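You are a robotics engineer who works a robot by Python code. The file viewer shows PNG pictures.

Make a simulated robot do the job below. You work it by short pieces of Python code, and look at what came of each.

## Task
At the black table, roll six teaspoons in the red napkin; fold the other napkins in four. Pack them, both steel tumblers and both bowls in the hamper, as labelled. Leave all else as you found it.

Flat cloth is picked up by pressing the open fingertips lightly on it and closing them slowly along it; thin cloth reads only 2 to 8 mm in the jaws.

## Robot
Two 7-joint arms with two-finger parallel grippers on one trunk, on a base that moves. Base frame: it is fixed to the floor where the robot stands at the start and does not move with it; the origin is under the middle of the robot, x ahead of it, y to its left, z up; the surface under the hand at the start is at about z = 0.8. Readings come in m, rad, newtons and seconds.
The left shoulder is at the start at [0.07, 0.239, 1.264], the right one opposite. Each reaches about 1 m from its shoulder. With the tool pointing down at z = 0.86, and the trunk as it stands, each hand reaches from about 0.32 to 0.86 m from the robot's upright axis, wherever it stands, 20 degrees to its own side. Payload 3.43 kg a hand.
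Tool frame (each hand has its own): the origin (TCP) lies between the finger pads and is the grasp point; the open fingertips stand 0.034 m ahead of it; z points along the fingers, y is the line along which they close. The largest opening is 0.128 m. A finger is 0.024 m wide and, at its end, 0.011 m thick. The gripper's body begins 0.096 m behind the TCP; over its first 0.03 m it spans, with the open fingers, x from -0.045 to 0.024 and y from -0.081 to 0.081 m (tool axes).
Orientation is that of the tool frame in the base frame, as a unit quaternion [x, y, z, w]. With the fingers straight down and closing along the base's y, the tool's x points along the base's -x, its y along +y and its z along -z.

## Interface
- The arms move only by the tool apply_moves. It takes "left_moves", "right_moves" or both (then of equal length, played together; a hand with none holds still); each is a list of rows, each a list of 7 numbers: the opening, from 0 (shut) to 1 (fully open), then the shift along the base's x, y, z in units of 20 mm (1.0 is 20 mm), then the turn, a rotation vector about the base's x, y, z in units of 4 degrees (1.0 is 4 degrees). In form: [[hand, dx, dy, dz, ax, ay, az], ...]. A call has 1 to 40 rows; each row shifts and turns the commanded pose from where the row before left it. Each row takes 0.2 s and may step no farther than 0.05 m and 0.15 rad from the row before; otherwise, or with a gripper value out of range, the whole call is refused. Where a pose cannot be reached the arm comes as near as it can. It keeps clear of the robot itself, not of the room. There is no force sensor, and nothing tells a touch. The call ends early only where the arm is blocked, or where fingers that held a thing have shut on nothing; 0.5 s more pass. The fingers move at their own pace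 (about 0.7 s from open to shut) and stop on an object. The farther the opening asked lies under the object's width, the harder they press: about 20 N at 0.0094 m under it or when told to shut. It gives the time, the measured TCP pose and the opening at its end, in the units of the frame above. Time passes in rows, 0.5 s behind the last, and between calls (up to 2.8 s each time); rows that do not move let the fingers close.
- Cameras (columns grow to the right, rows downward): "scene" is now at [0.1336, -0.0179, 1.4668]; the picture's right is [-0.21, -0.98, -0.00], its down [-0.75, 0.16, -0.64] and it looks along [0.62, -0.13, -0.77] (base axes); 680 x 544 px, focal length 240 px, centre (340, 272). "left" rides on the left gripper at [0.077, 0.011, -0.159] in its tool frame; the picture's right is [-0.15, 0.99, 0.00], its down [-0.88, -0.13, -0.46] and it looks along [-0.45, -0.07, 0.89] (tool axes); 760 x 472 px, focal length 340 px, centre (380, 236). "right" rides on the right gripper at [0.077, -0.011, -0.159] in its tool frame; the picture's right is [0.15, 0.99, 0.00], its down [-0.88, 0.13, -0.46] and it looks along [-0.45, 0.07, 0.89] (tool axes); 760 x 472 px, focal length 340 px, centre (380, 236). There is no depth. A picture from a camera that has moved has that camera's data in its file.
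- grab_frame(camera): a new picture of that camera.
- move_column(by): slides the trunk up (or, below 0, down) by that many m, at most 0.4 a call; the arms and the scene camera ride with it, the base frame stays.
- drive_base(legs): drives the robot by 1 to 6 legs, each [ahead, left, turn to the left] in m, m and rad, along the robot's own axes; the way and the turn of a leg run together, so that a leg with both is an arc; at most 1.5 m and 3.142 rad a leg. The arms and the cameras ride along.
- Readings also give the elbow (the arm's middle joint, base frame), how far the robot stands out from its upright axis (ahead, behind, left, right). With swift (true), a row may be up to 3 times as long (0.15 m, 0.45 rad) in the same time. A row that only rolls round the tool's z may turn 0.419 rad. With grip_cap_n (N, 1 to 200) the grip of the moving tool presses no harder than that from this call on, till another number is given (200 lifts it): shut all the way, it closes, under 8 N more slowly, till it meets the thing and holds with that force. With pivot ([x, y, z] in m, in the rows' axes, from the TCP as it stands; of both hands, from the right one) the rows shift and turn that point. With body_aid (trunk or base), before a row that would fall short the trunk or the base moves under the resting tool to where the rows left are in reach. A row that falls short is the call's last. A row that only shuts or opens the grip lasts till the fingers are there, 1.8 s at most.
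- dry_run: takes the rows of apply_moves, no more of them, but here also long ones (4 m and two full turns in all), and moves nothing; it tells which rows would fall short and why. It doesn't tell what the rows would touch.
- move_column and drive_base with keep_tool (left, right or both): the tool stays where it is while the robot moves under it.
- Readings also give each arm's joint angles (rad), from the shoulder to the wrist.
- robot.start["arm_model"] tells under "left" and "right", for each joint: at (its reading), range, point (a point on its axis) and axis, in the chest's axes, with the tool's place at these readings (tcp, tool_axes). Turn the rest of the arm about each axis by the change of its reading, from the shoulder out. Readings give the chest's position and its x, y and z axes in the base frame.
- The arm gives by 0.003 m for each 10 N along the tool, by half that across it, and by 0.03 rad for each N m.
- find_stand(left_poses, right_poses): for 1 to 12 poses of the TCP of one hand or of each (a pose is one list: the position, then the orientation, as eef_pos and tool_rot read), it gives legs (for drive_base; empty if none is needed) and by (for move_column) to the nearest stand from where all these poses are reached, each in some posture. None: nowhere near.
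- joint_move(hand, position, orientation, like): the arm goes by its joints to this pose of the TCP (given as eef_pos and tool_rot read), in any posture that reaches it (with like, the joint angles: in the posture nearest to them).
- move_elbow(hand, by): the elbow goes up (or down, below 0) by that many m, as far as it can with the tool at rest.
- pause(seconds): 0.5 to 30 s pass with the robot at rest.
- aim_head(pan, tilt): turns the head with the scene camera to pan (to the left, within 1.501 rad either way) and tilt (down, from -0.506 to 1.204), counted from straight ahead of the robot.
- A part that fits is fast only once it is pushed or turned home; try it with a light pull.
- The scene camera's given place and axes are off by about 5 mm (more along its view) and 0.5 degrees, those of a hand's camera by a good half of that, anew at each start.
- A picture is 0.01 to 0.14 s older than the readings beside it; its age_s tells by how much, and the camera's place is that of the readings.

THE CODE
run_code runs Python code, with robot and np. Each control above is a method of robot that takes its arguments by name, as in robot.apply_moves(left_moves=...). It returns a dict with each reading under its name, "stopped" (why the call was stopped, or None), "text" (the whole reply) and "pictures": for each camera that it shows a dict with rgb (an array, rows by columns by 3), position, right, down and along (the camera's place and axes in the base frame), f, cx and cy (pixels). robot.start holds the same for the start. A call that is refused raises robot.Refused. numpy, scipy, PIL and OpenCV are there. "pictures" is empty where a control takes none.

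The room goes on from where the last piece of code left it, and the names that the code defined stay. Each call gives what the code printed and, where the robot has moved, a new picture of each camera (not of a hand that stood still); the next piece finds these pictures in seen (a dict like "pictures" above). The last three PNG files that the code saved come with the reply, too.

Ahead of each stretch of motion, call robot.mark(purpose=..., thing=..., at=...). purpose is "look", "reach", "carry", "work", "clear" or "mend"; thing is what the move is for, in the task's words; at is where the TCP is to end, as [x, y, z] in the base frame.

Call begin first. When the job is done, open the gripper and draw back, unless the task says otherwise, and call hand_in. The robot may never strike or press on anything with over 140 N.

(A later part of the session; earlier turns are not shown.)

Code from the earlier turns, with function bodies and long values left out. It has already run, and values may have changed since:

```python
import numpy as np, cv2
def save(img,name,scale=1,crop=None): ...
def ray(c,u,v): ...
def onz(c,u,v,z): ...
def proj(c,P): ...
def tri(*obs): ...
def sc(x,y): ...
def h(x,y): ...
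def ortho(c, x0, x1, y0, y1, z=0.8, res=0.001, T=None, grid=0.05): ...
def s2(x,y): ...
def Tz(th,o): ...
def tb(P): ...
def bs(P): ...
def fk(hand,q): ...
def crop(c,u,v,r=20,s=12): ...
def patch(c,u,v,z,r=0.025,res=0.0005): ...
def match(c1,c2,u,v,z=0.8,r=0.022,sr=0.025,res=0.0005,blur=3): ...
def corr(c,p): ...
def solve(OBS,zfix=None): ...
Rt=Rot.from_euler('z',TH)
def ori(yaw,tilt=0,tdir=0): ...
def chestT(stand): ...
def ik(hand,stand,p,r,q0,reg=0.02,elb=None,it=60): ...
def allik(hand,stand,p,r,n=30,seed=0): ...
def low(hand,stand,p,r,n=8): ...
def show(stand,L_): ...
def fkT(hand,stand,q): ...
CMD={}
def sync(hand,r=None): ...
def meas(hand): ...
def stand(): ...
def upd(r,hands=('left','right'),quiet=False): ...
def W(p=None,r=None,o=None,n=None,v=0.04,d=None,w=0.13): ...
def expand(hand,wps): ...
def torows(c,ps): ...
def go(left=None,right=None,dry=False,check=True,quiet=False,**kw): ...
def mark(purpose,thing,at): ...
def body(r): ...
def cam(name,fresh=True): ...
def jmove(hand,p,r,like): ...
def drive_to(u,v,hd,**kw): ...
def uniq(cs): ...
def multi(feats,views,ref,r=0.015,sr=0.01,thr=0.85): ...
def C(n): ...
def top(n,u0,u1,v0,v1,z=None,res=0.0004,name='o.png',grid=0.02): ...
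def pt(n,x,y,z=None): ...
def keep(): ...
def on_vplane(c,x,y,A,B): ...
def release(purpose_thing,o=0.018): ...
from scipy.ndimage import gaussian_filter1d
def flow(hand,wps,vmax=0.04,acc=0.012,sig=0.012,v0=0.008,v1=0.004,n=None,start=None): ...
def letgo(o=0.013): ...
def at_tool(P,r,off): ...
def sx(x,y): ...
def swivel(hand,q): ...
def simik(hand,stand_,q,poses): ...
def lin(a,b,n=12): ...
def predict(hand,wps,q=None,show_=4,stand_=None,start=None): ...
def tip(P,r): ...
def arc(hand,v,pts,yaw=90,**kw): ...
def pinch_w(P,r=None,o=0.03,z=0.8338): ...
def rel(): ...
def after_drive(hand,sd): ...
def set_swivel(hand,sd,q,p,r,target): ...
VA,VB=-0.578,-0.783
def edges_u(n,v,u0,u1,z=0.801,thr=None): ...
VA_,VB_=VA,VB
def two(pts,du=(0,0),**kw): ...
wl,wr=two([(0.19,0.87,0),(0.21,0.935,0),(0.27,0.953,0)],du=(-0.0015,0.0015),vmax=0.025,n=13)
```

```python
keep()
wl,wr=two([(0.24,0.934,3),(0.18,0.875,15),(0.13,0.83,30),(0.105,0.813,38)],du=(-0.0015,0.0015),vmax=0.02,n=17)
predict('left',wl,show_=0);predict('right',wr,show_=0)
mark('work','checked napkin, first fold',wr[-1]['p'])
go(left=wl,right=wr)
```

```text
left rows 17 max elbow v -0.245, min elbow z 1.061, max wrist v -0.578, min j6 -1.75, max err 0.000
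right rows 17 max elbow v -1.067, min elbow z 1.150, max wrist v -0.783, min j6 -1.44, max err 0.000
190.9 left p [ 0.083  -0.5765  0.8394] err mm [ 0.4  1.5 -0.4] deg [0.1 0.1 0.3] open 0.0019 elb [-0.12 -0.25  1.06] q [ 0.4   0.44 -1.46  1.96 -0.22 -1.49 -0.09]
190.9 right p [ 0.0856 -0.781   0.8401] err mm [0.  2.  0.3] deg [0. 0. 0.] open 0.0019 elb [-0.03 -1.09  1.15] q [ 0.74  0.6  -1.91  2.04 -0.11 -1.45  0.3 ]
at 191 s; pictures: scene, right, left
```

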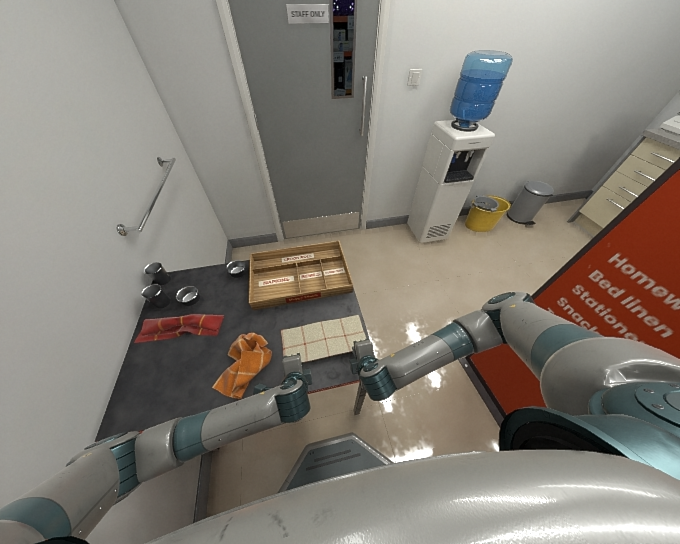

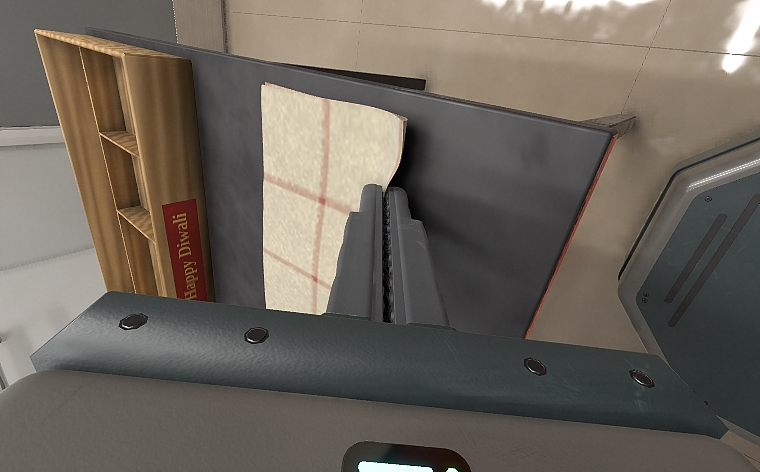

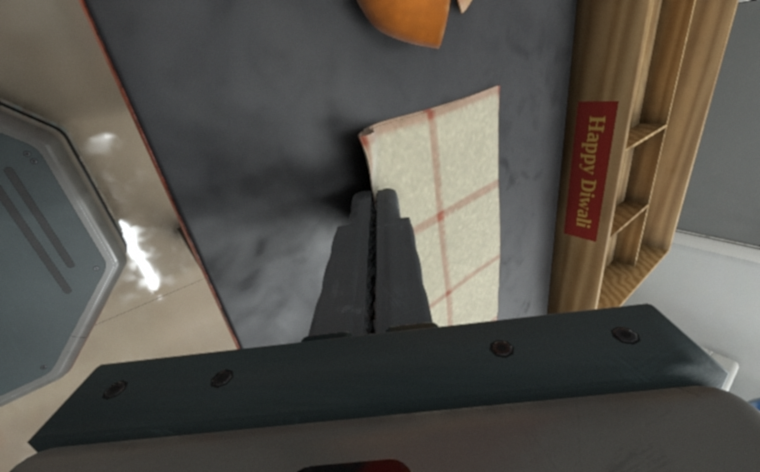

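```python
keep()
def rel_lean(hand,o=0.018):
    c=CMD[hand];z=c['r'].apply([0,0,1]);d=-0.006*z+np.array([0,0,0.002])
    return [W(d=d*0.3,o=o,n=1),W(d=d*0.7,n=2)],dict(c,p=c['p']+d,o=o),z
wl,sL,zl=rel_lean('left');wr,sR,zr=rel_lean('right')
wl+=flow('left',[(sL['p']-0.04*zl,),((0.06,-0.50,0.93),ori(-80,20,0),0.03),((0.10,-0.42,0.97),ori(-60))],start=sL)
wr+=flow('right',[(sR['p']-0.04*zr,),((0.10,-0.75,0.90),ori(55,15,0),0.036),((0.165,-0.681,0.89),ori(0))],start=sR)
predict('left',wl,show_=0);predict('right',wr,show_=0)
mark('reach','checked napkin, second fold',(0.165,-0.681,0.89))
go(left=wl,right=wr)
```

```text
left rows 15 max elbow v -0.144, min elbow z 1.060, max wrist v -0.420, min j6 -1.83, max err 0.000
right rows 21 max elbow v -0.980, min elbow z 1.115, max wrist v -0.681, min j6 -1.67, max err 0.000
196.0 left p [ 0.1006 -0.417   0.9692] err mm [ 0.6  3.  -0.8] deg [-0.2  0.2  0.1] open 0.0307 elb [-0.08 -0.13  1.16] q [ 0.58  0.74 -0.96  2.13  0.91 -1.78  0.05]
196.0 right p [ 0.165  -0.6787  0.8896] err mm [ 0.   2.3 -0.4] deg [0.1 0.  0.1] open 0.036 elb [ 0.   -0.98  1.12] q [ 0.7   0.3  -1.18  1.67  0.75 -1.67  1.15]
at 196 s; pictures: scene, right, left
```

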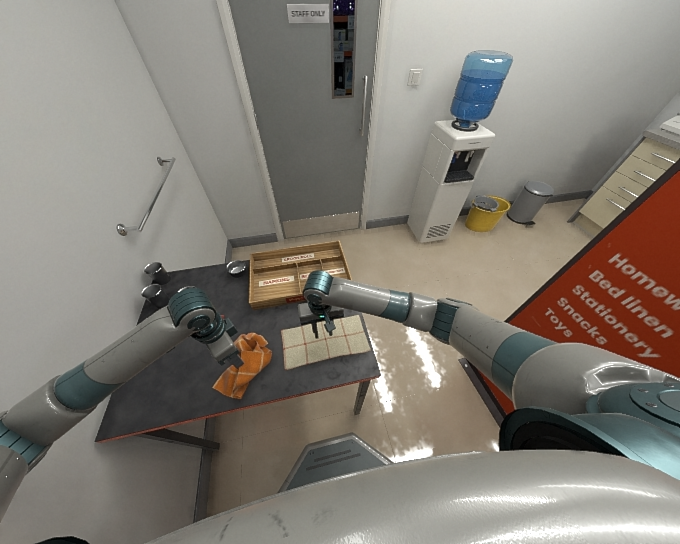

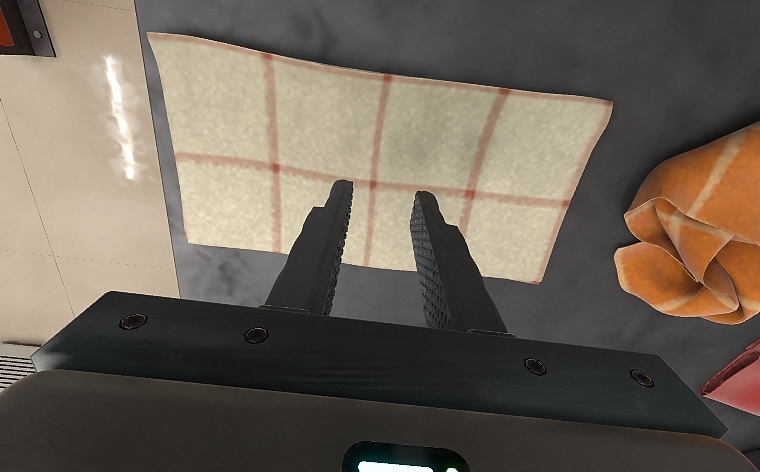

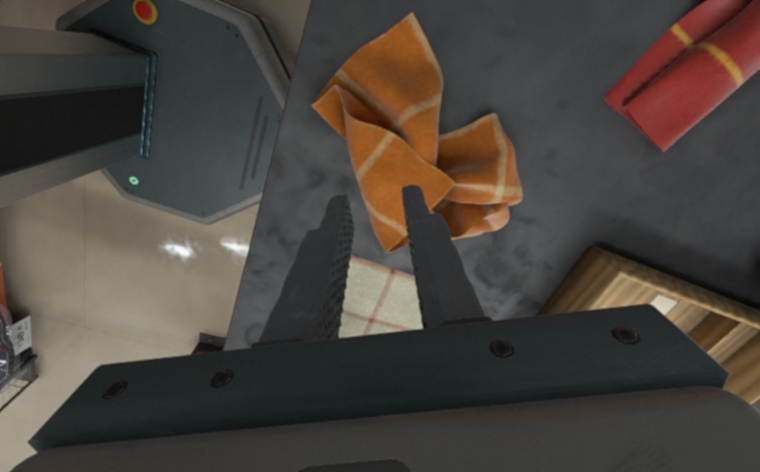

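```python
keep();ORL=C('left');ORR=C('right')
top('right',0.05,0.29,-0.87,-0.48,z=0.802,res=0.0004)
def edges_v(n,u,v0,v1,z=0.802):
    c=C(n) if isinstance(n,str) else n
    vs=np.arange(v0,v1,0.0002);P=np.array([bs((u,v,z)) for v in vs]);uv=proj(c,P).astype(np.float32)
    return vs,cv2.remap(c['rgb'],uv[None,:,0],uv[None,:,1],cv2.INTER_LINEAR)[0].astype(float)
for u in (0.11,0.14,0.17,0.2,0.23):
    out=[]
    for a,b in ((-0.838,-0.80),(-0.55,-0.515)):
        vs,col=edges_v('right',u,a,b);g=np.abs(np.gradient(gaussian_filter1d(col[:,0],3)));out.append(vs[np.argmax(g)])
    print(u,np.round(out,4),round(np.mean(out),4))
```

```text
0.11 [-0.8362 -0.53  ] -0.6831
0.14 [-0.8336 -0.5322] -0.6829
0.17 [-0.8318 -0.5318] -0.6818
0.2 [-0.8306 -0.5302] -0.6804
0.23 [-0.8312 -0.528 ] -0.6796
at 196 s; pictures: o.png
```

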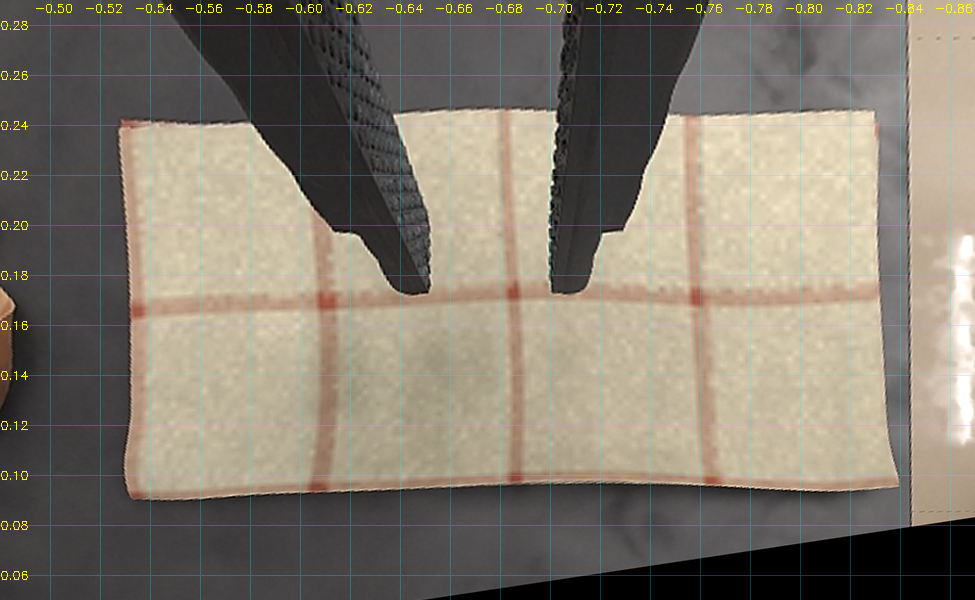

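```python
mark('reach','checked napkin, second fold',(0.17,-0.681,0.834))
go(right=pinch_w((0.170,-0.683),ori(1.5),o=0.04,z=0.834))
save(cam('right')['rgb'],'r.png',3,(230,0,560,330))
save(cam('scene')['rgb'],'s.png',6,(250,270,400,400))
```

```text
199.6 right p [ 0.1699 -0.6808  0.8354] err mm [-0.1  2.2  1.2] deg [-0.   0.1  0.2] open 0.0019 elb [-0.01 -0.97  1.1 ] q [ 0.66  0.28 -1.2   1.53  0.71 -1.56  1.06]
at 200 s; pictures: scene, right, r.png, s.png
```

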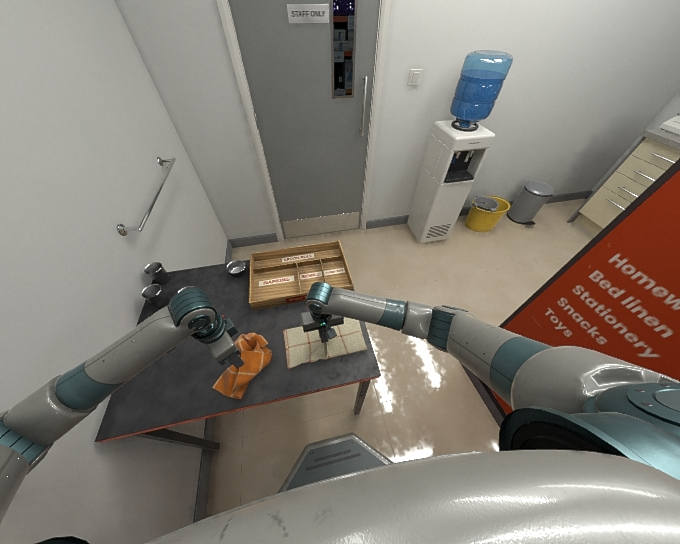

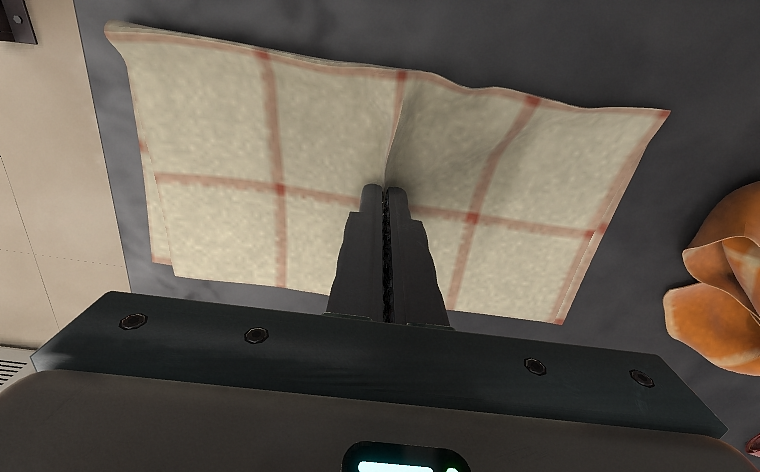

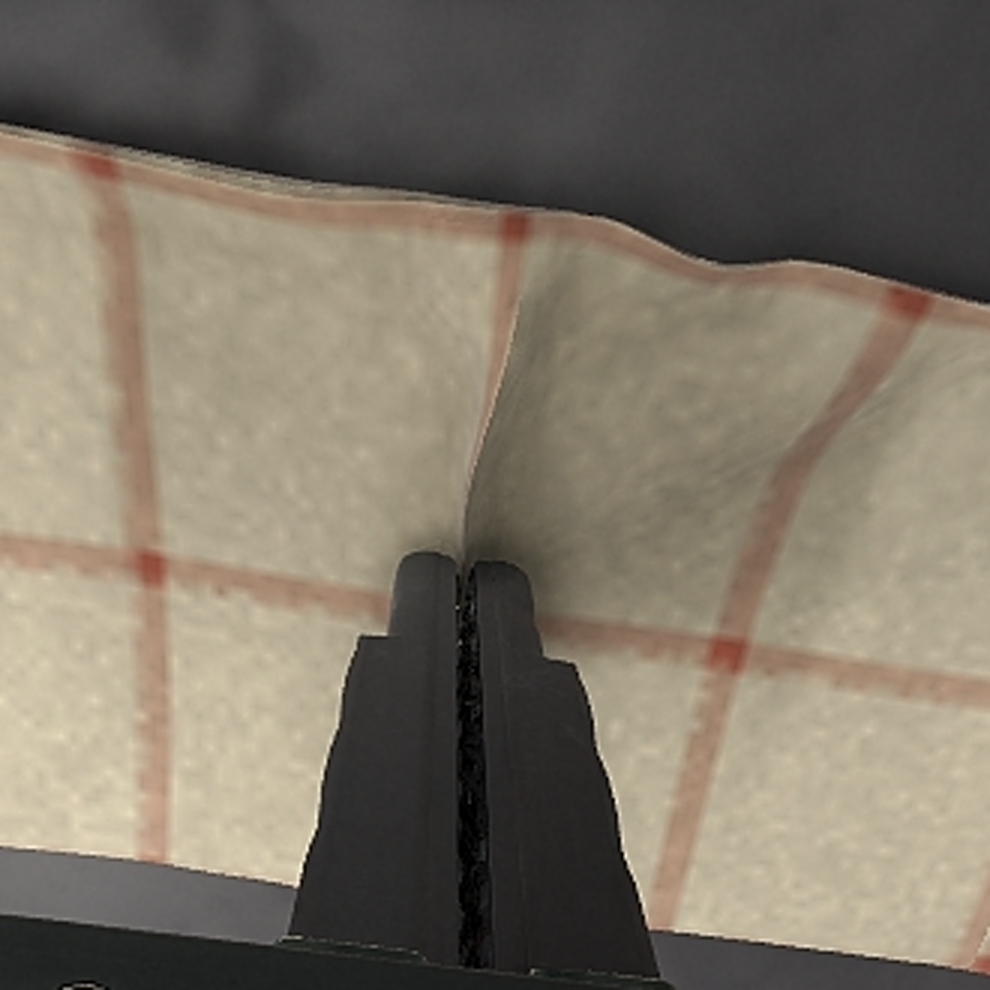

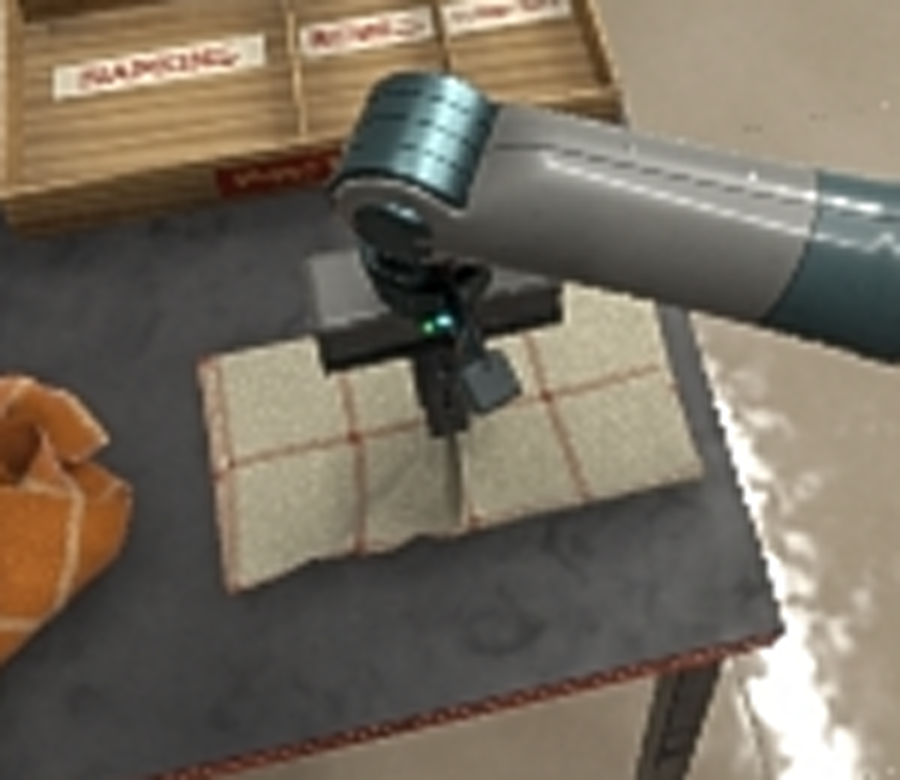

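```python
keep()
top('right',0.05,0.29,-0.87,-0.48,z=0.802,res=0.0003)
```

```text
at 200 s; pictures: o.png
```

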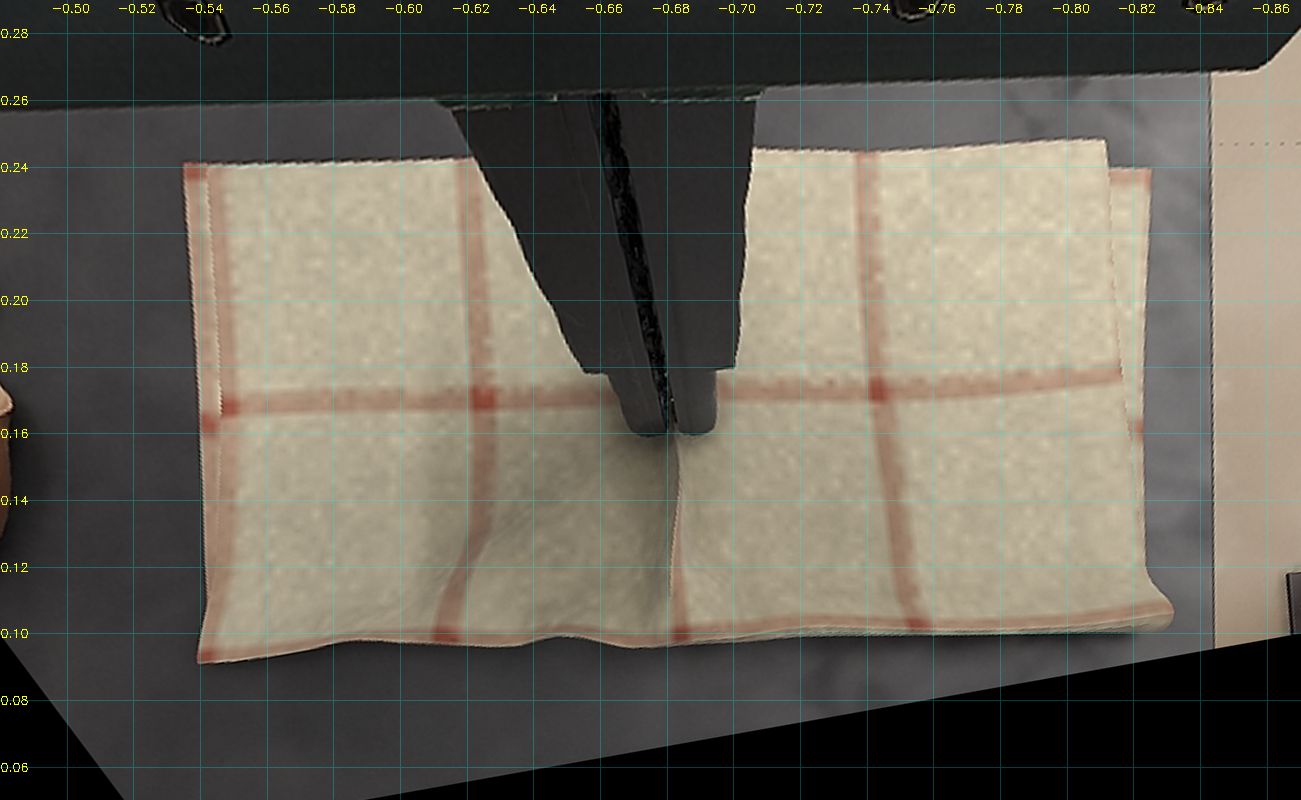

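```python
mark('work','checked napkin, second fold',(0.17,-0.681,0.87))
go(right=[W(d=(0,0,0.01),n=2),W(d=(0,0,0.026),n=3)])
top(cam('right'),0.05,0.29,-0.87,-0.48,z=0.802,res=0.0003)
save(cam('left')['rgb'],'l.png',3,(230,150,560,380))
```

```text
201.1 right p [ 0.1705 -0.6813  0.8705] err mm [0.5 1.7 0.3] deg [-0.   0.1  0.2] open 0.0019 elb [ 0.   -0.98  1.11] q [ 0.69  0.3  -1.19  1.61  0.74 -1.62  1.1 ]
at 201 s; pictures: scene, right, o.png, l.png
```

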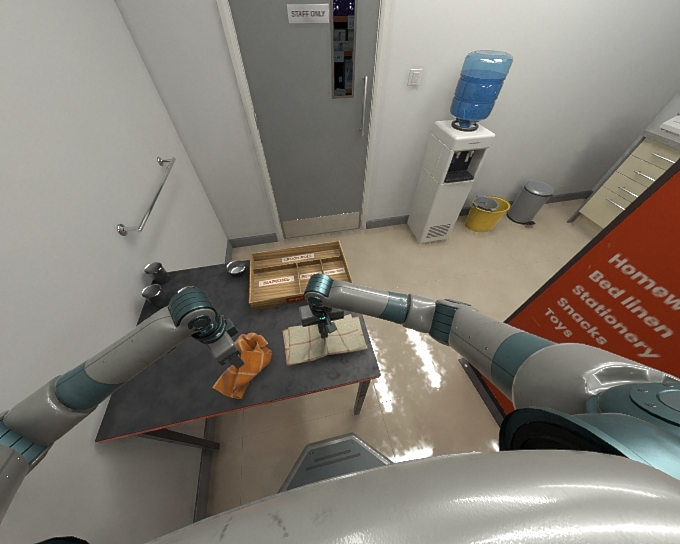

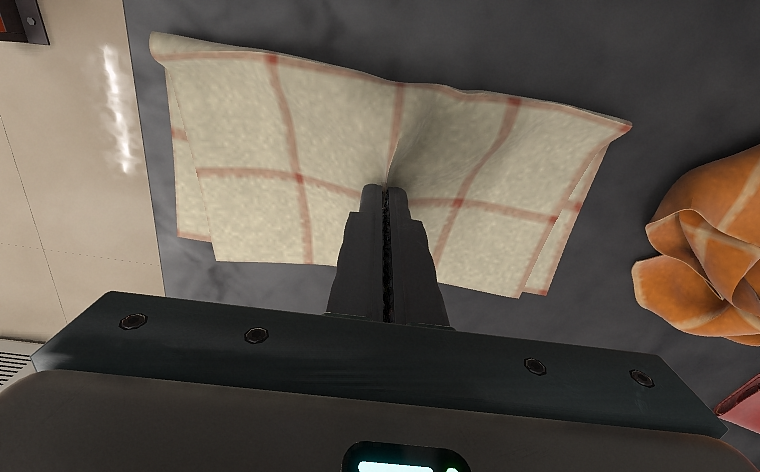

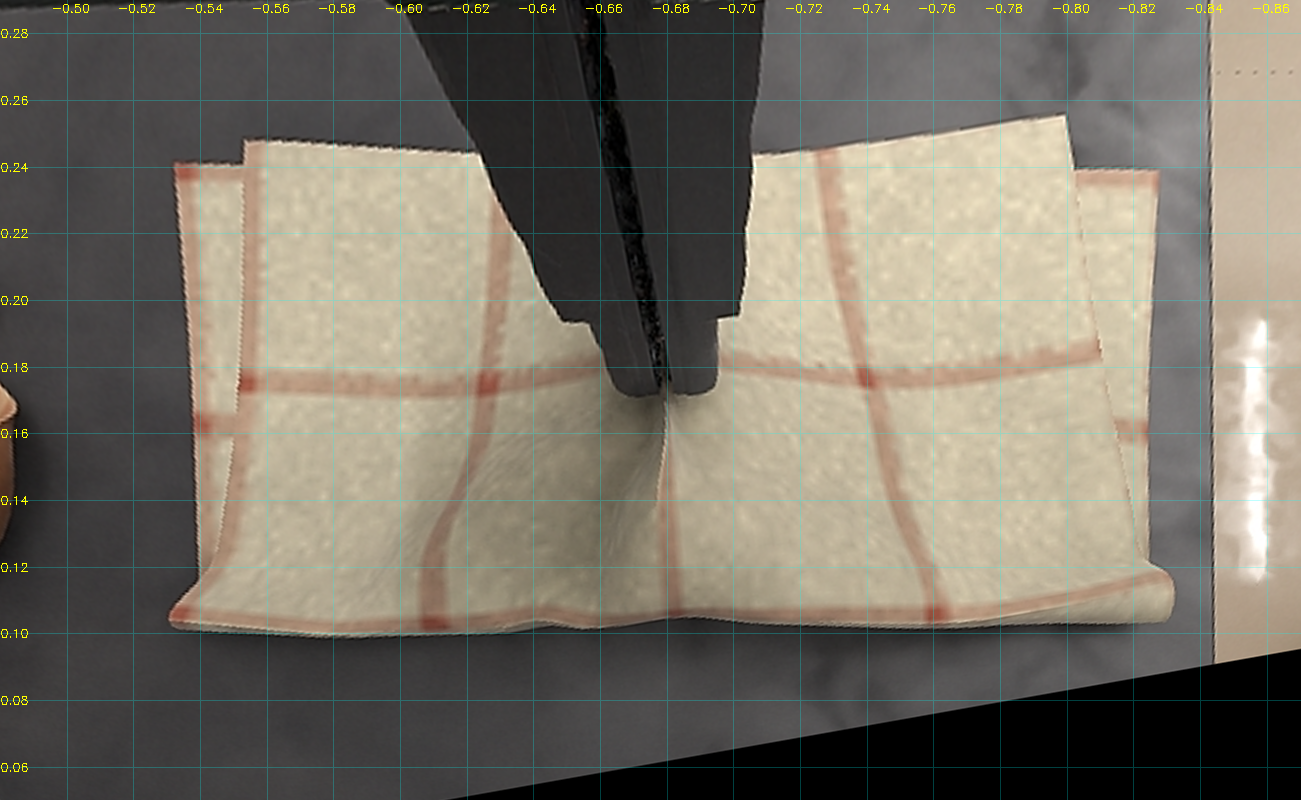

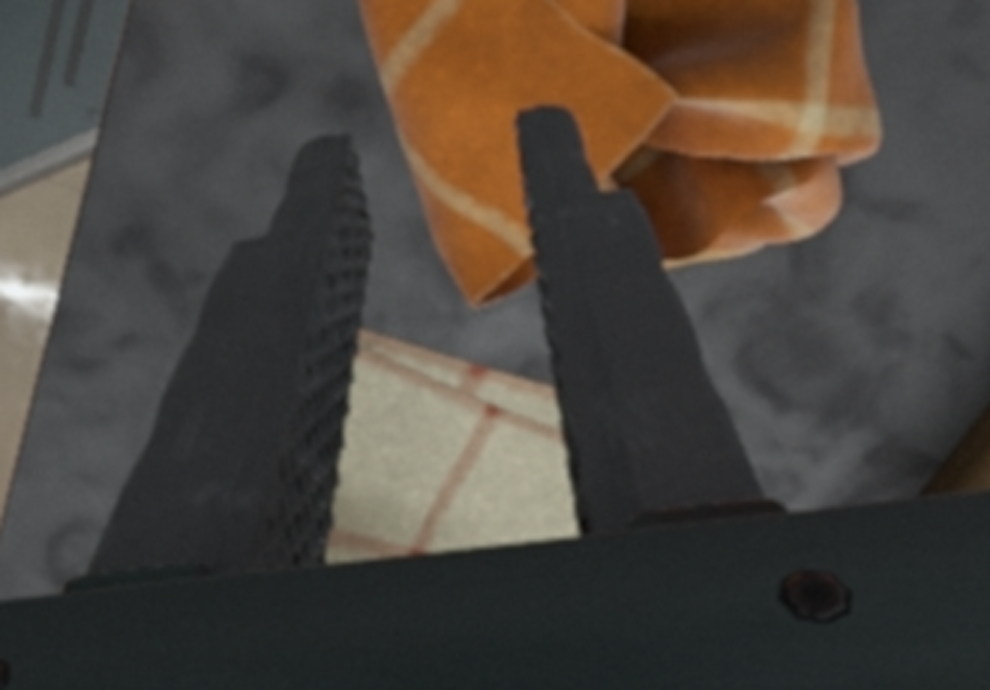

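```python
keep()
mark('mend','checked napkin, smooth the top layer',(0.17,-0.681,0.835))
go(right=[W((0.170,-0.683,0.845),n=3),W((0.170,-0.683,0.8352),n=2),W(d=(0,0,-0.0002),o=0.016,n=1),W(d=(0,0,0.0002),o=0.03,n=1),W(d=(0,0,-0.0002),o=0.044,n=1),W(n=1)])
top(cam('right'),0.05,0.29,-0.87,-0.48,z=0.802,res=0.0003)
```

```text
203.1 right p [ 0.1698 -0.6814  0.8357] err mm [-0.2  1.6  0.7] deg [-0.3  0.2  0.2] open 0.0437 elb [-0.   -0.97  1.1 ] q [ 0.66  0.28 -1.21  1.53  0.71 -1.56  1.07]
at 203 s; pictures: scene, right, o.png
```

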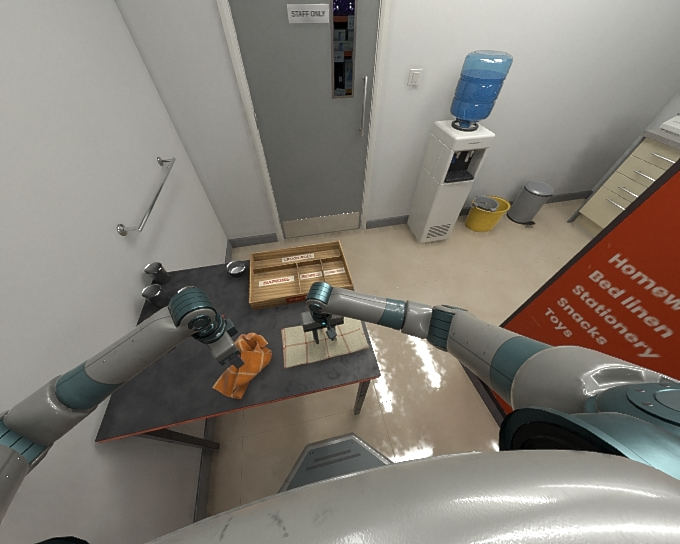

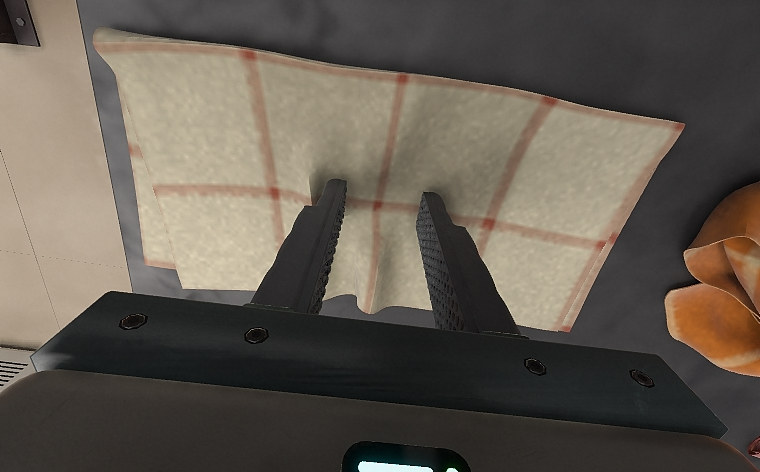

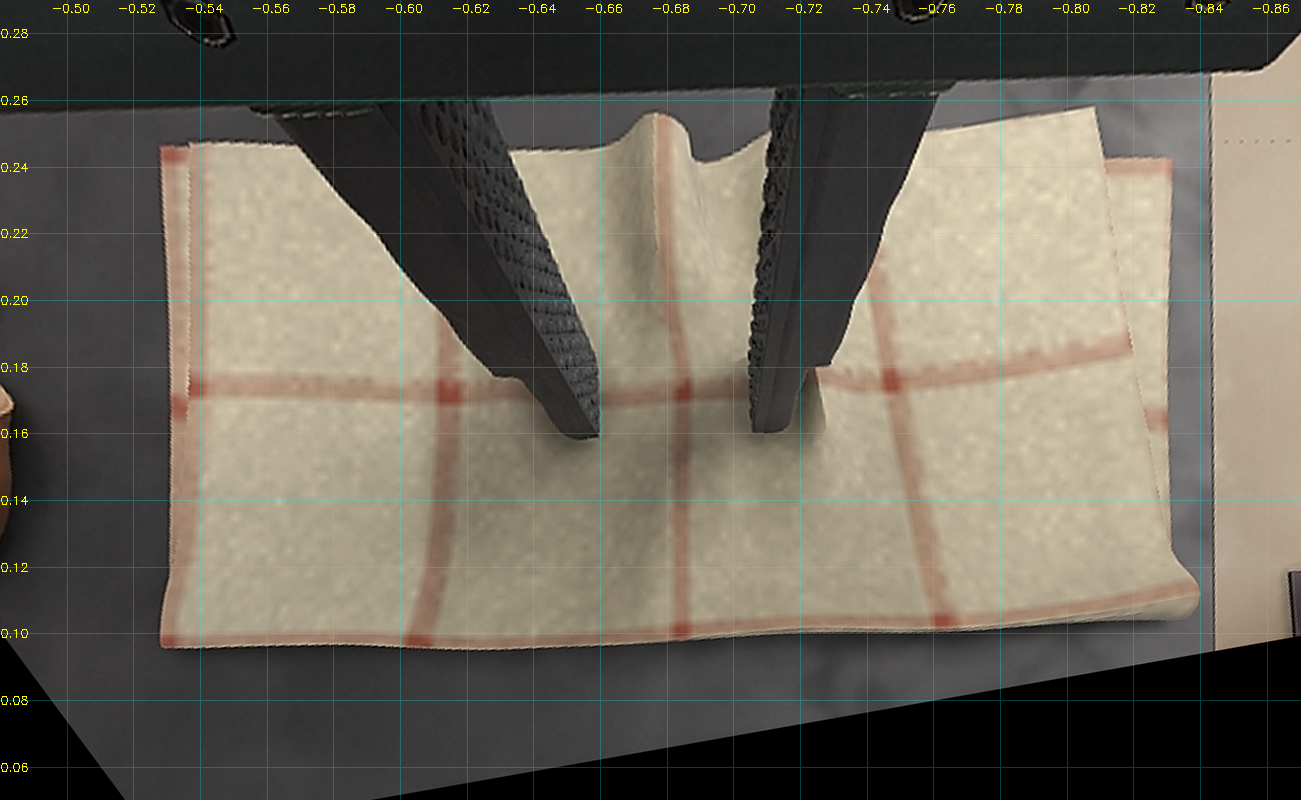

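```python
keep()
mark('mend','checked napkin, smooth the top layer',(0.228,-0.70,0.835))
go(right=flow('right',[((0.175,-0.685,0.86),),((0.228,-0.70,0.86),ori(0),0.098),((0.228,-0.70,0.839),)],vmax=0.025,sig=0.007)+[W((0.228,-0.70,0.8351),n=2),W(d=(-0.002,-0.007,0),o=0.126,n=4),W(n=1)])
top(cam('right'),0.05,0.29,-0.87,-0.48,z=0.802,res=0.0003)
```

```text
206.2 right p [ 0.2263 -0.7052  0.8358] err mm [0.3 1.8 0.7] deg [-0.   0.1  0.1] open 0.1262 elb [ 0.02 -0.97  1.12] q [ 0.72  0.28 -1.18  1.38  0.76 -1.5   0.96]
at 206 s; pictures: scene, right, o.png
```

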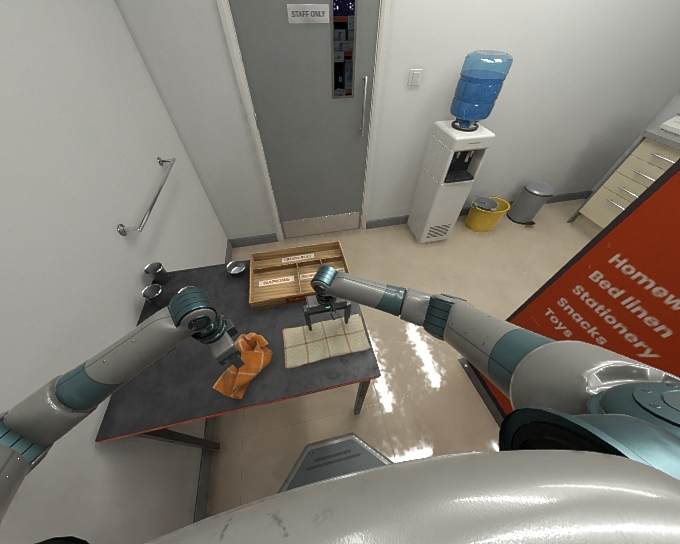

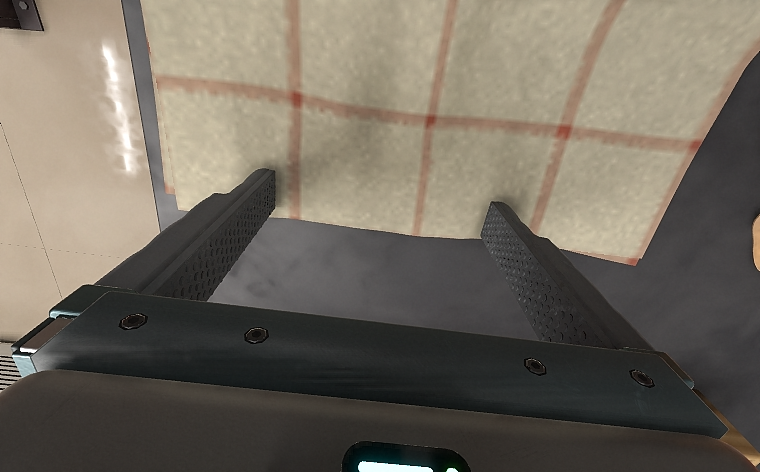

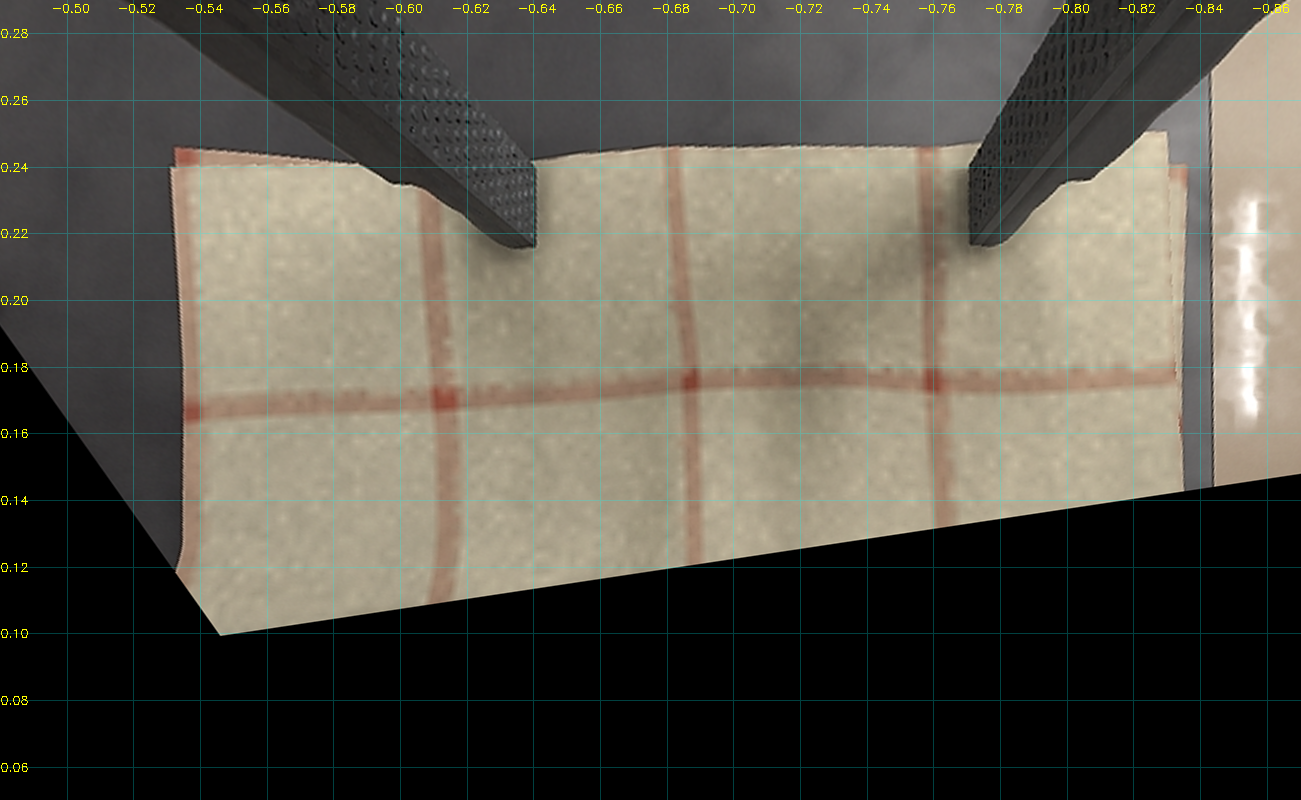

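```python
keep()
rp=ori(0,1.5,-90)
g=tip((0.178,-0.5515,0.7998),rp)
mark('reach','checked napkin, left edge',g)
w=flow('right',[((0.222,-0.70,0.865),),(g+(0,-0.004,0.03),rp,0.04),(g+(0,0,0.005),)],vmax=0.03,sig=0.008)+[W(g,n=2),W(n=1)]
go(right=w)
top(cam('right'),0.08,0.27,-0.64,-0.48,z=0.802,res=0.0002)
```

```text
208.9 right p [ 0.1781 -0.5486  0.8347] err mm [0.1 2.  0.9] deg [-0.   0.2  0.1] open 0.0397 elb [ 0.02 -0.84  1.11] q [ 0.72 -0.02 -1.25  1.23  0.66 -1.55  1.13]
at 209 s; pictures: scene, right, o.png
```

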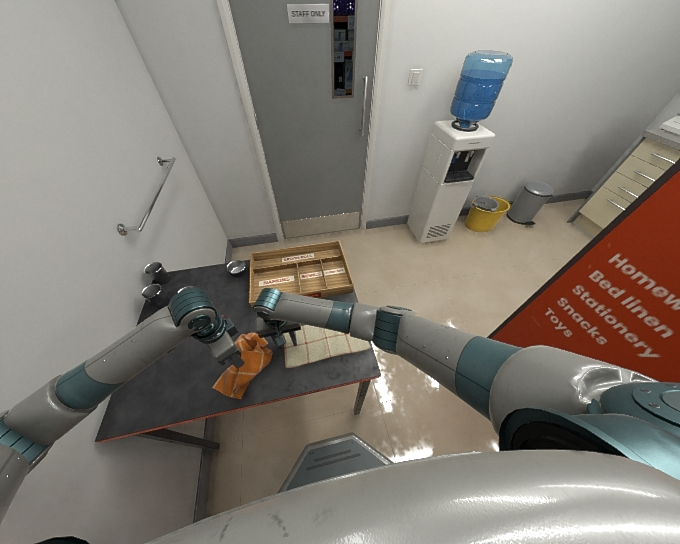

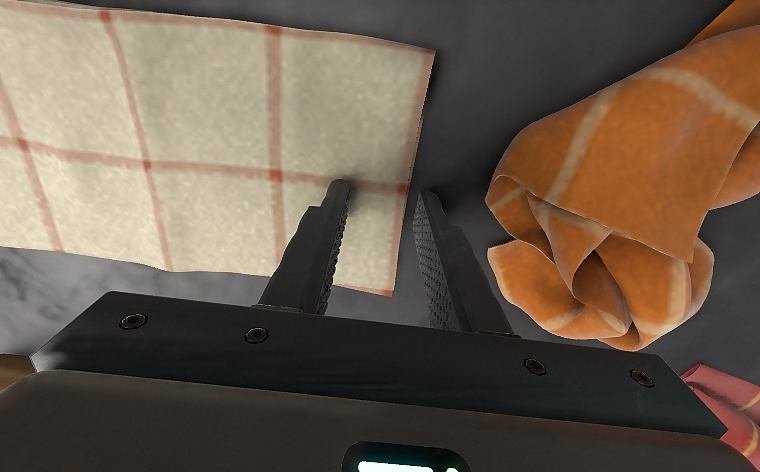

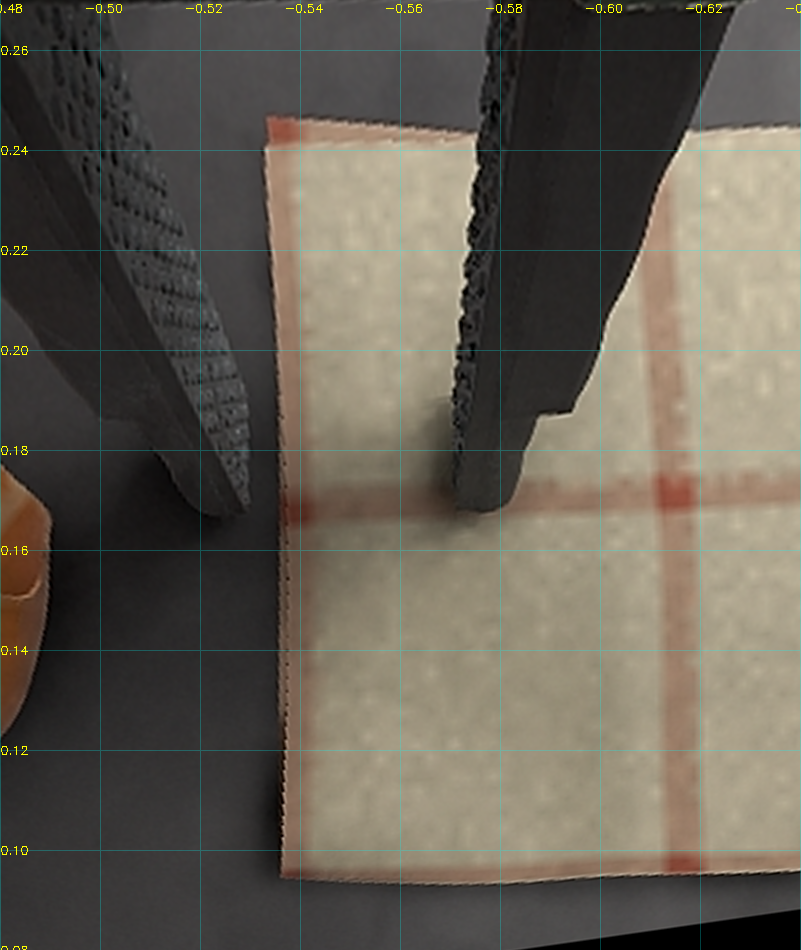

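```python
keep()
go(right=[W(d=(0,-0.019,-0.0006),o=0.002,n=7),W(o=0.0,d=(0,-0.0002,0),n=1),W(n=2)])
top(cam('right'),0.08,0.27,-0.64,-0.48,z=0.802,res=0.0002)
save(cam('right')['rgb'],'r.png',3,(230,0,560,330))
```

```text
216.2 right p [ 0.1778 -0.5661  0.835 ] err mm [-0.2  3.7  1.8] deg [-0.1  0.1  0.1] open 0.0087 elb [ 0.01 -0.86  1.11] q [ 0.71  0.02 -1.25  1.28  0.66 -1.56  1.13]
at 216 s; pictures: scene, right, o.png, r.png
```

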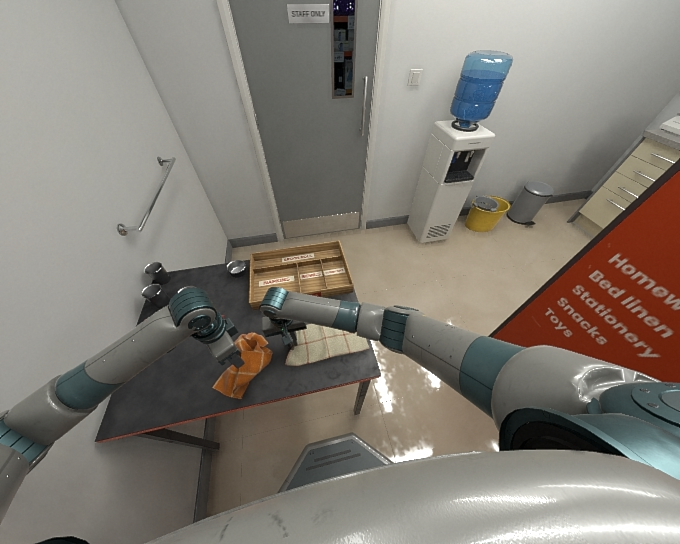

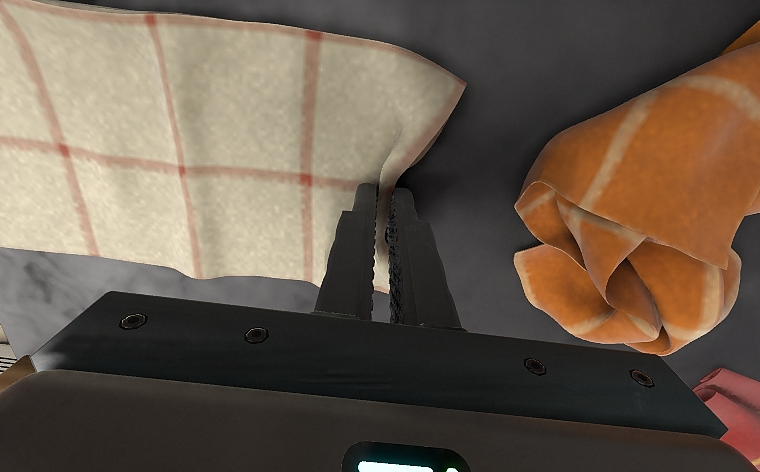

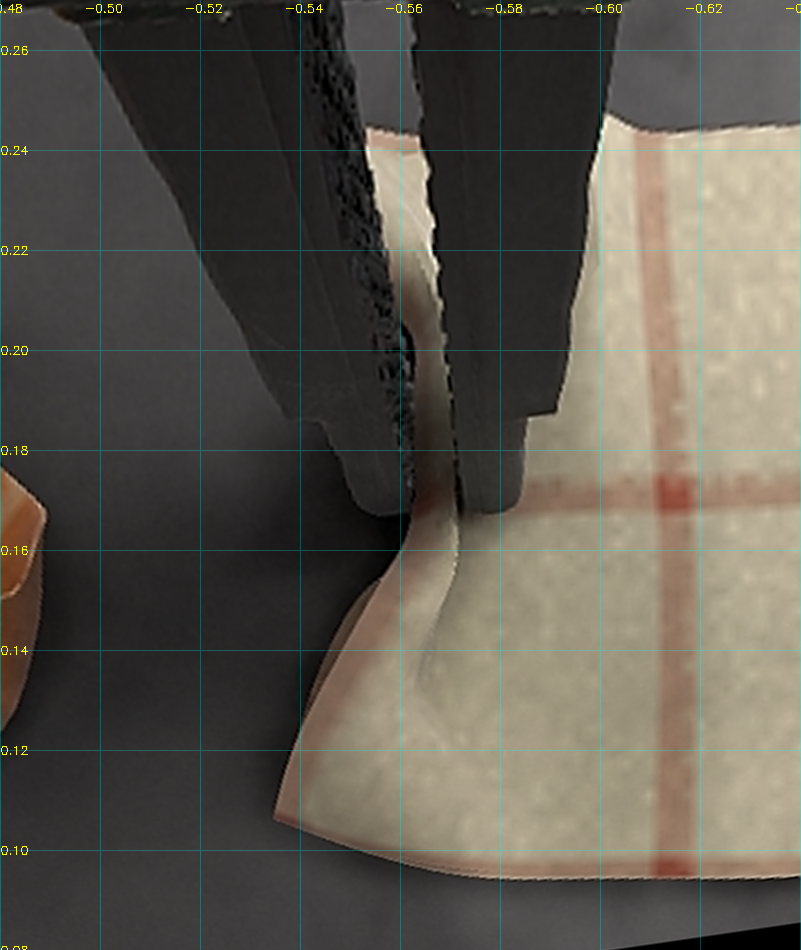

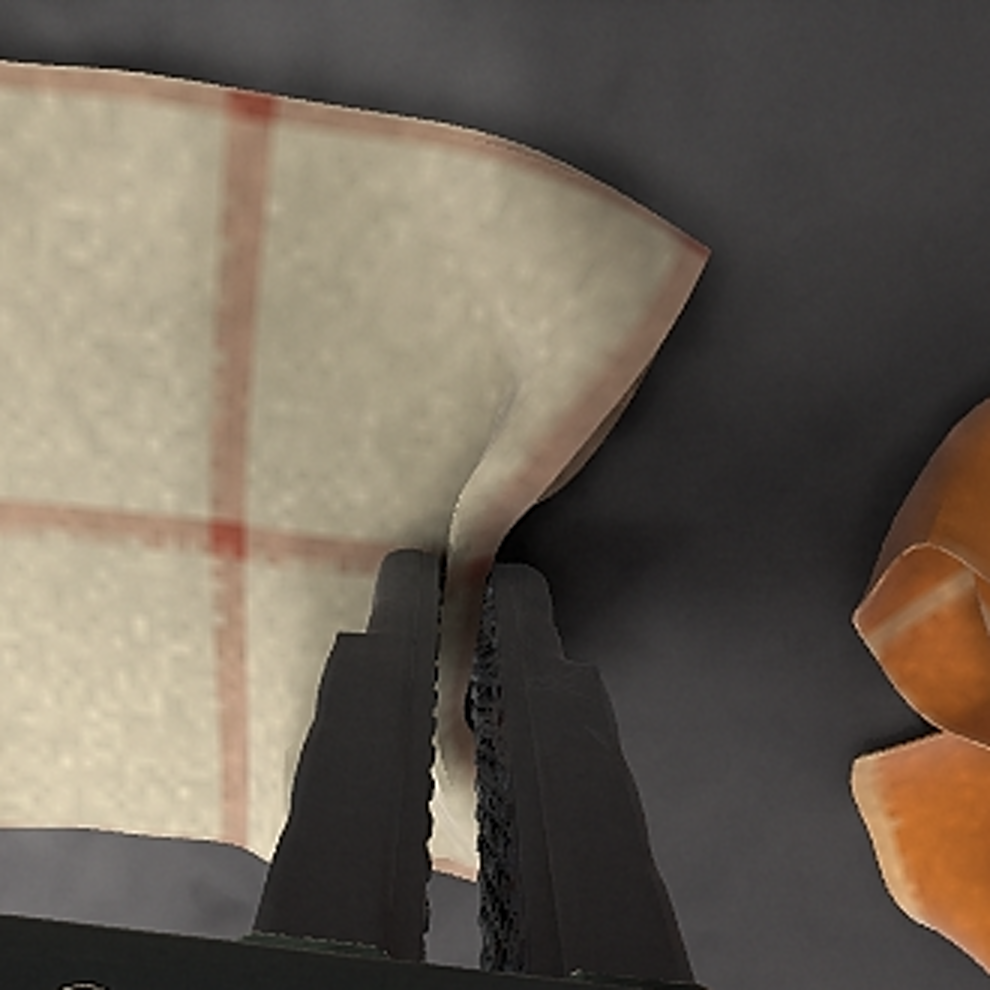

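```python
keep()
mark('work','checked napkin, second fold',(0.178,-0.80,0.85))
go(right=flow('right',[((0.178,-0.573,0.87),),((0.178,-0.60,0.915),ori(0))],vmax=0.02))
save(cam('left')['rgb'],'l.png',3,(230,150,560,380))
save(cam('scene')['rgb'],'s.png',6,(250,270,400,400))
```

```text
217.9 right p [ 0.178  -0.5983  0.9153] err mm [-0.   1.7  0.3] deg [-0.3  0.2  0. ] open 0.004 elb [ 0.03 -0.9   1.12] q [ 0.76  0.13 -1.18  1.55  0.74 -1.73  1.19]
at 218 s; pictures: scene, right, l.png, s.png
```

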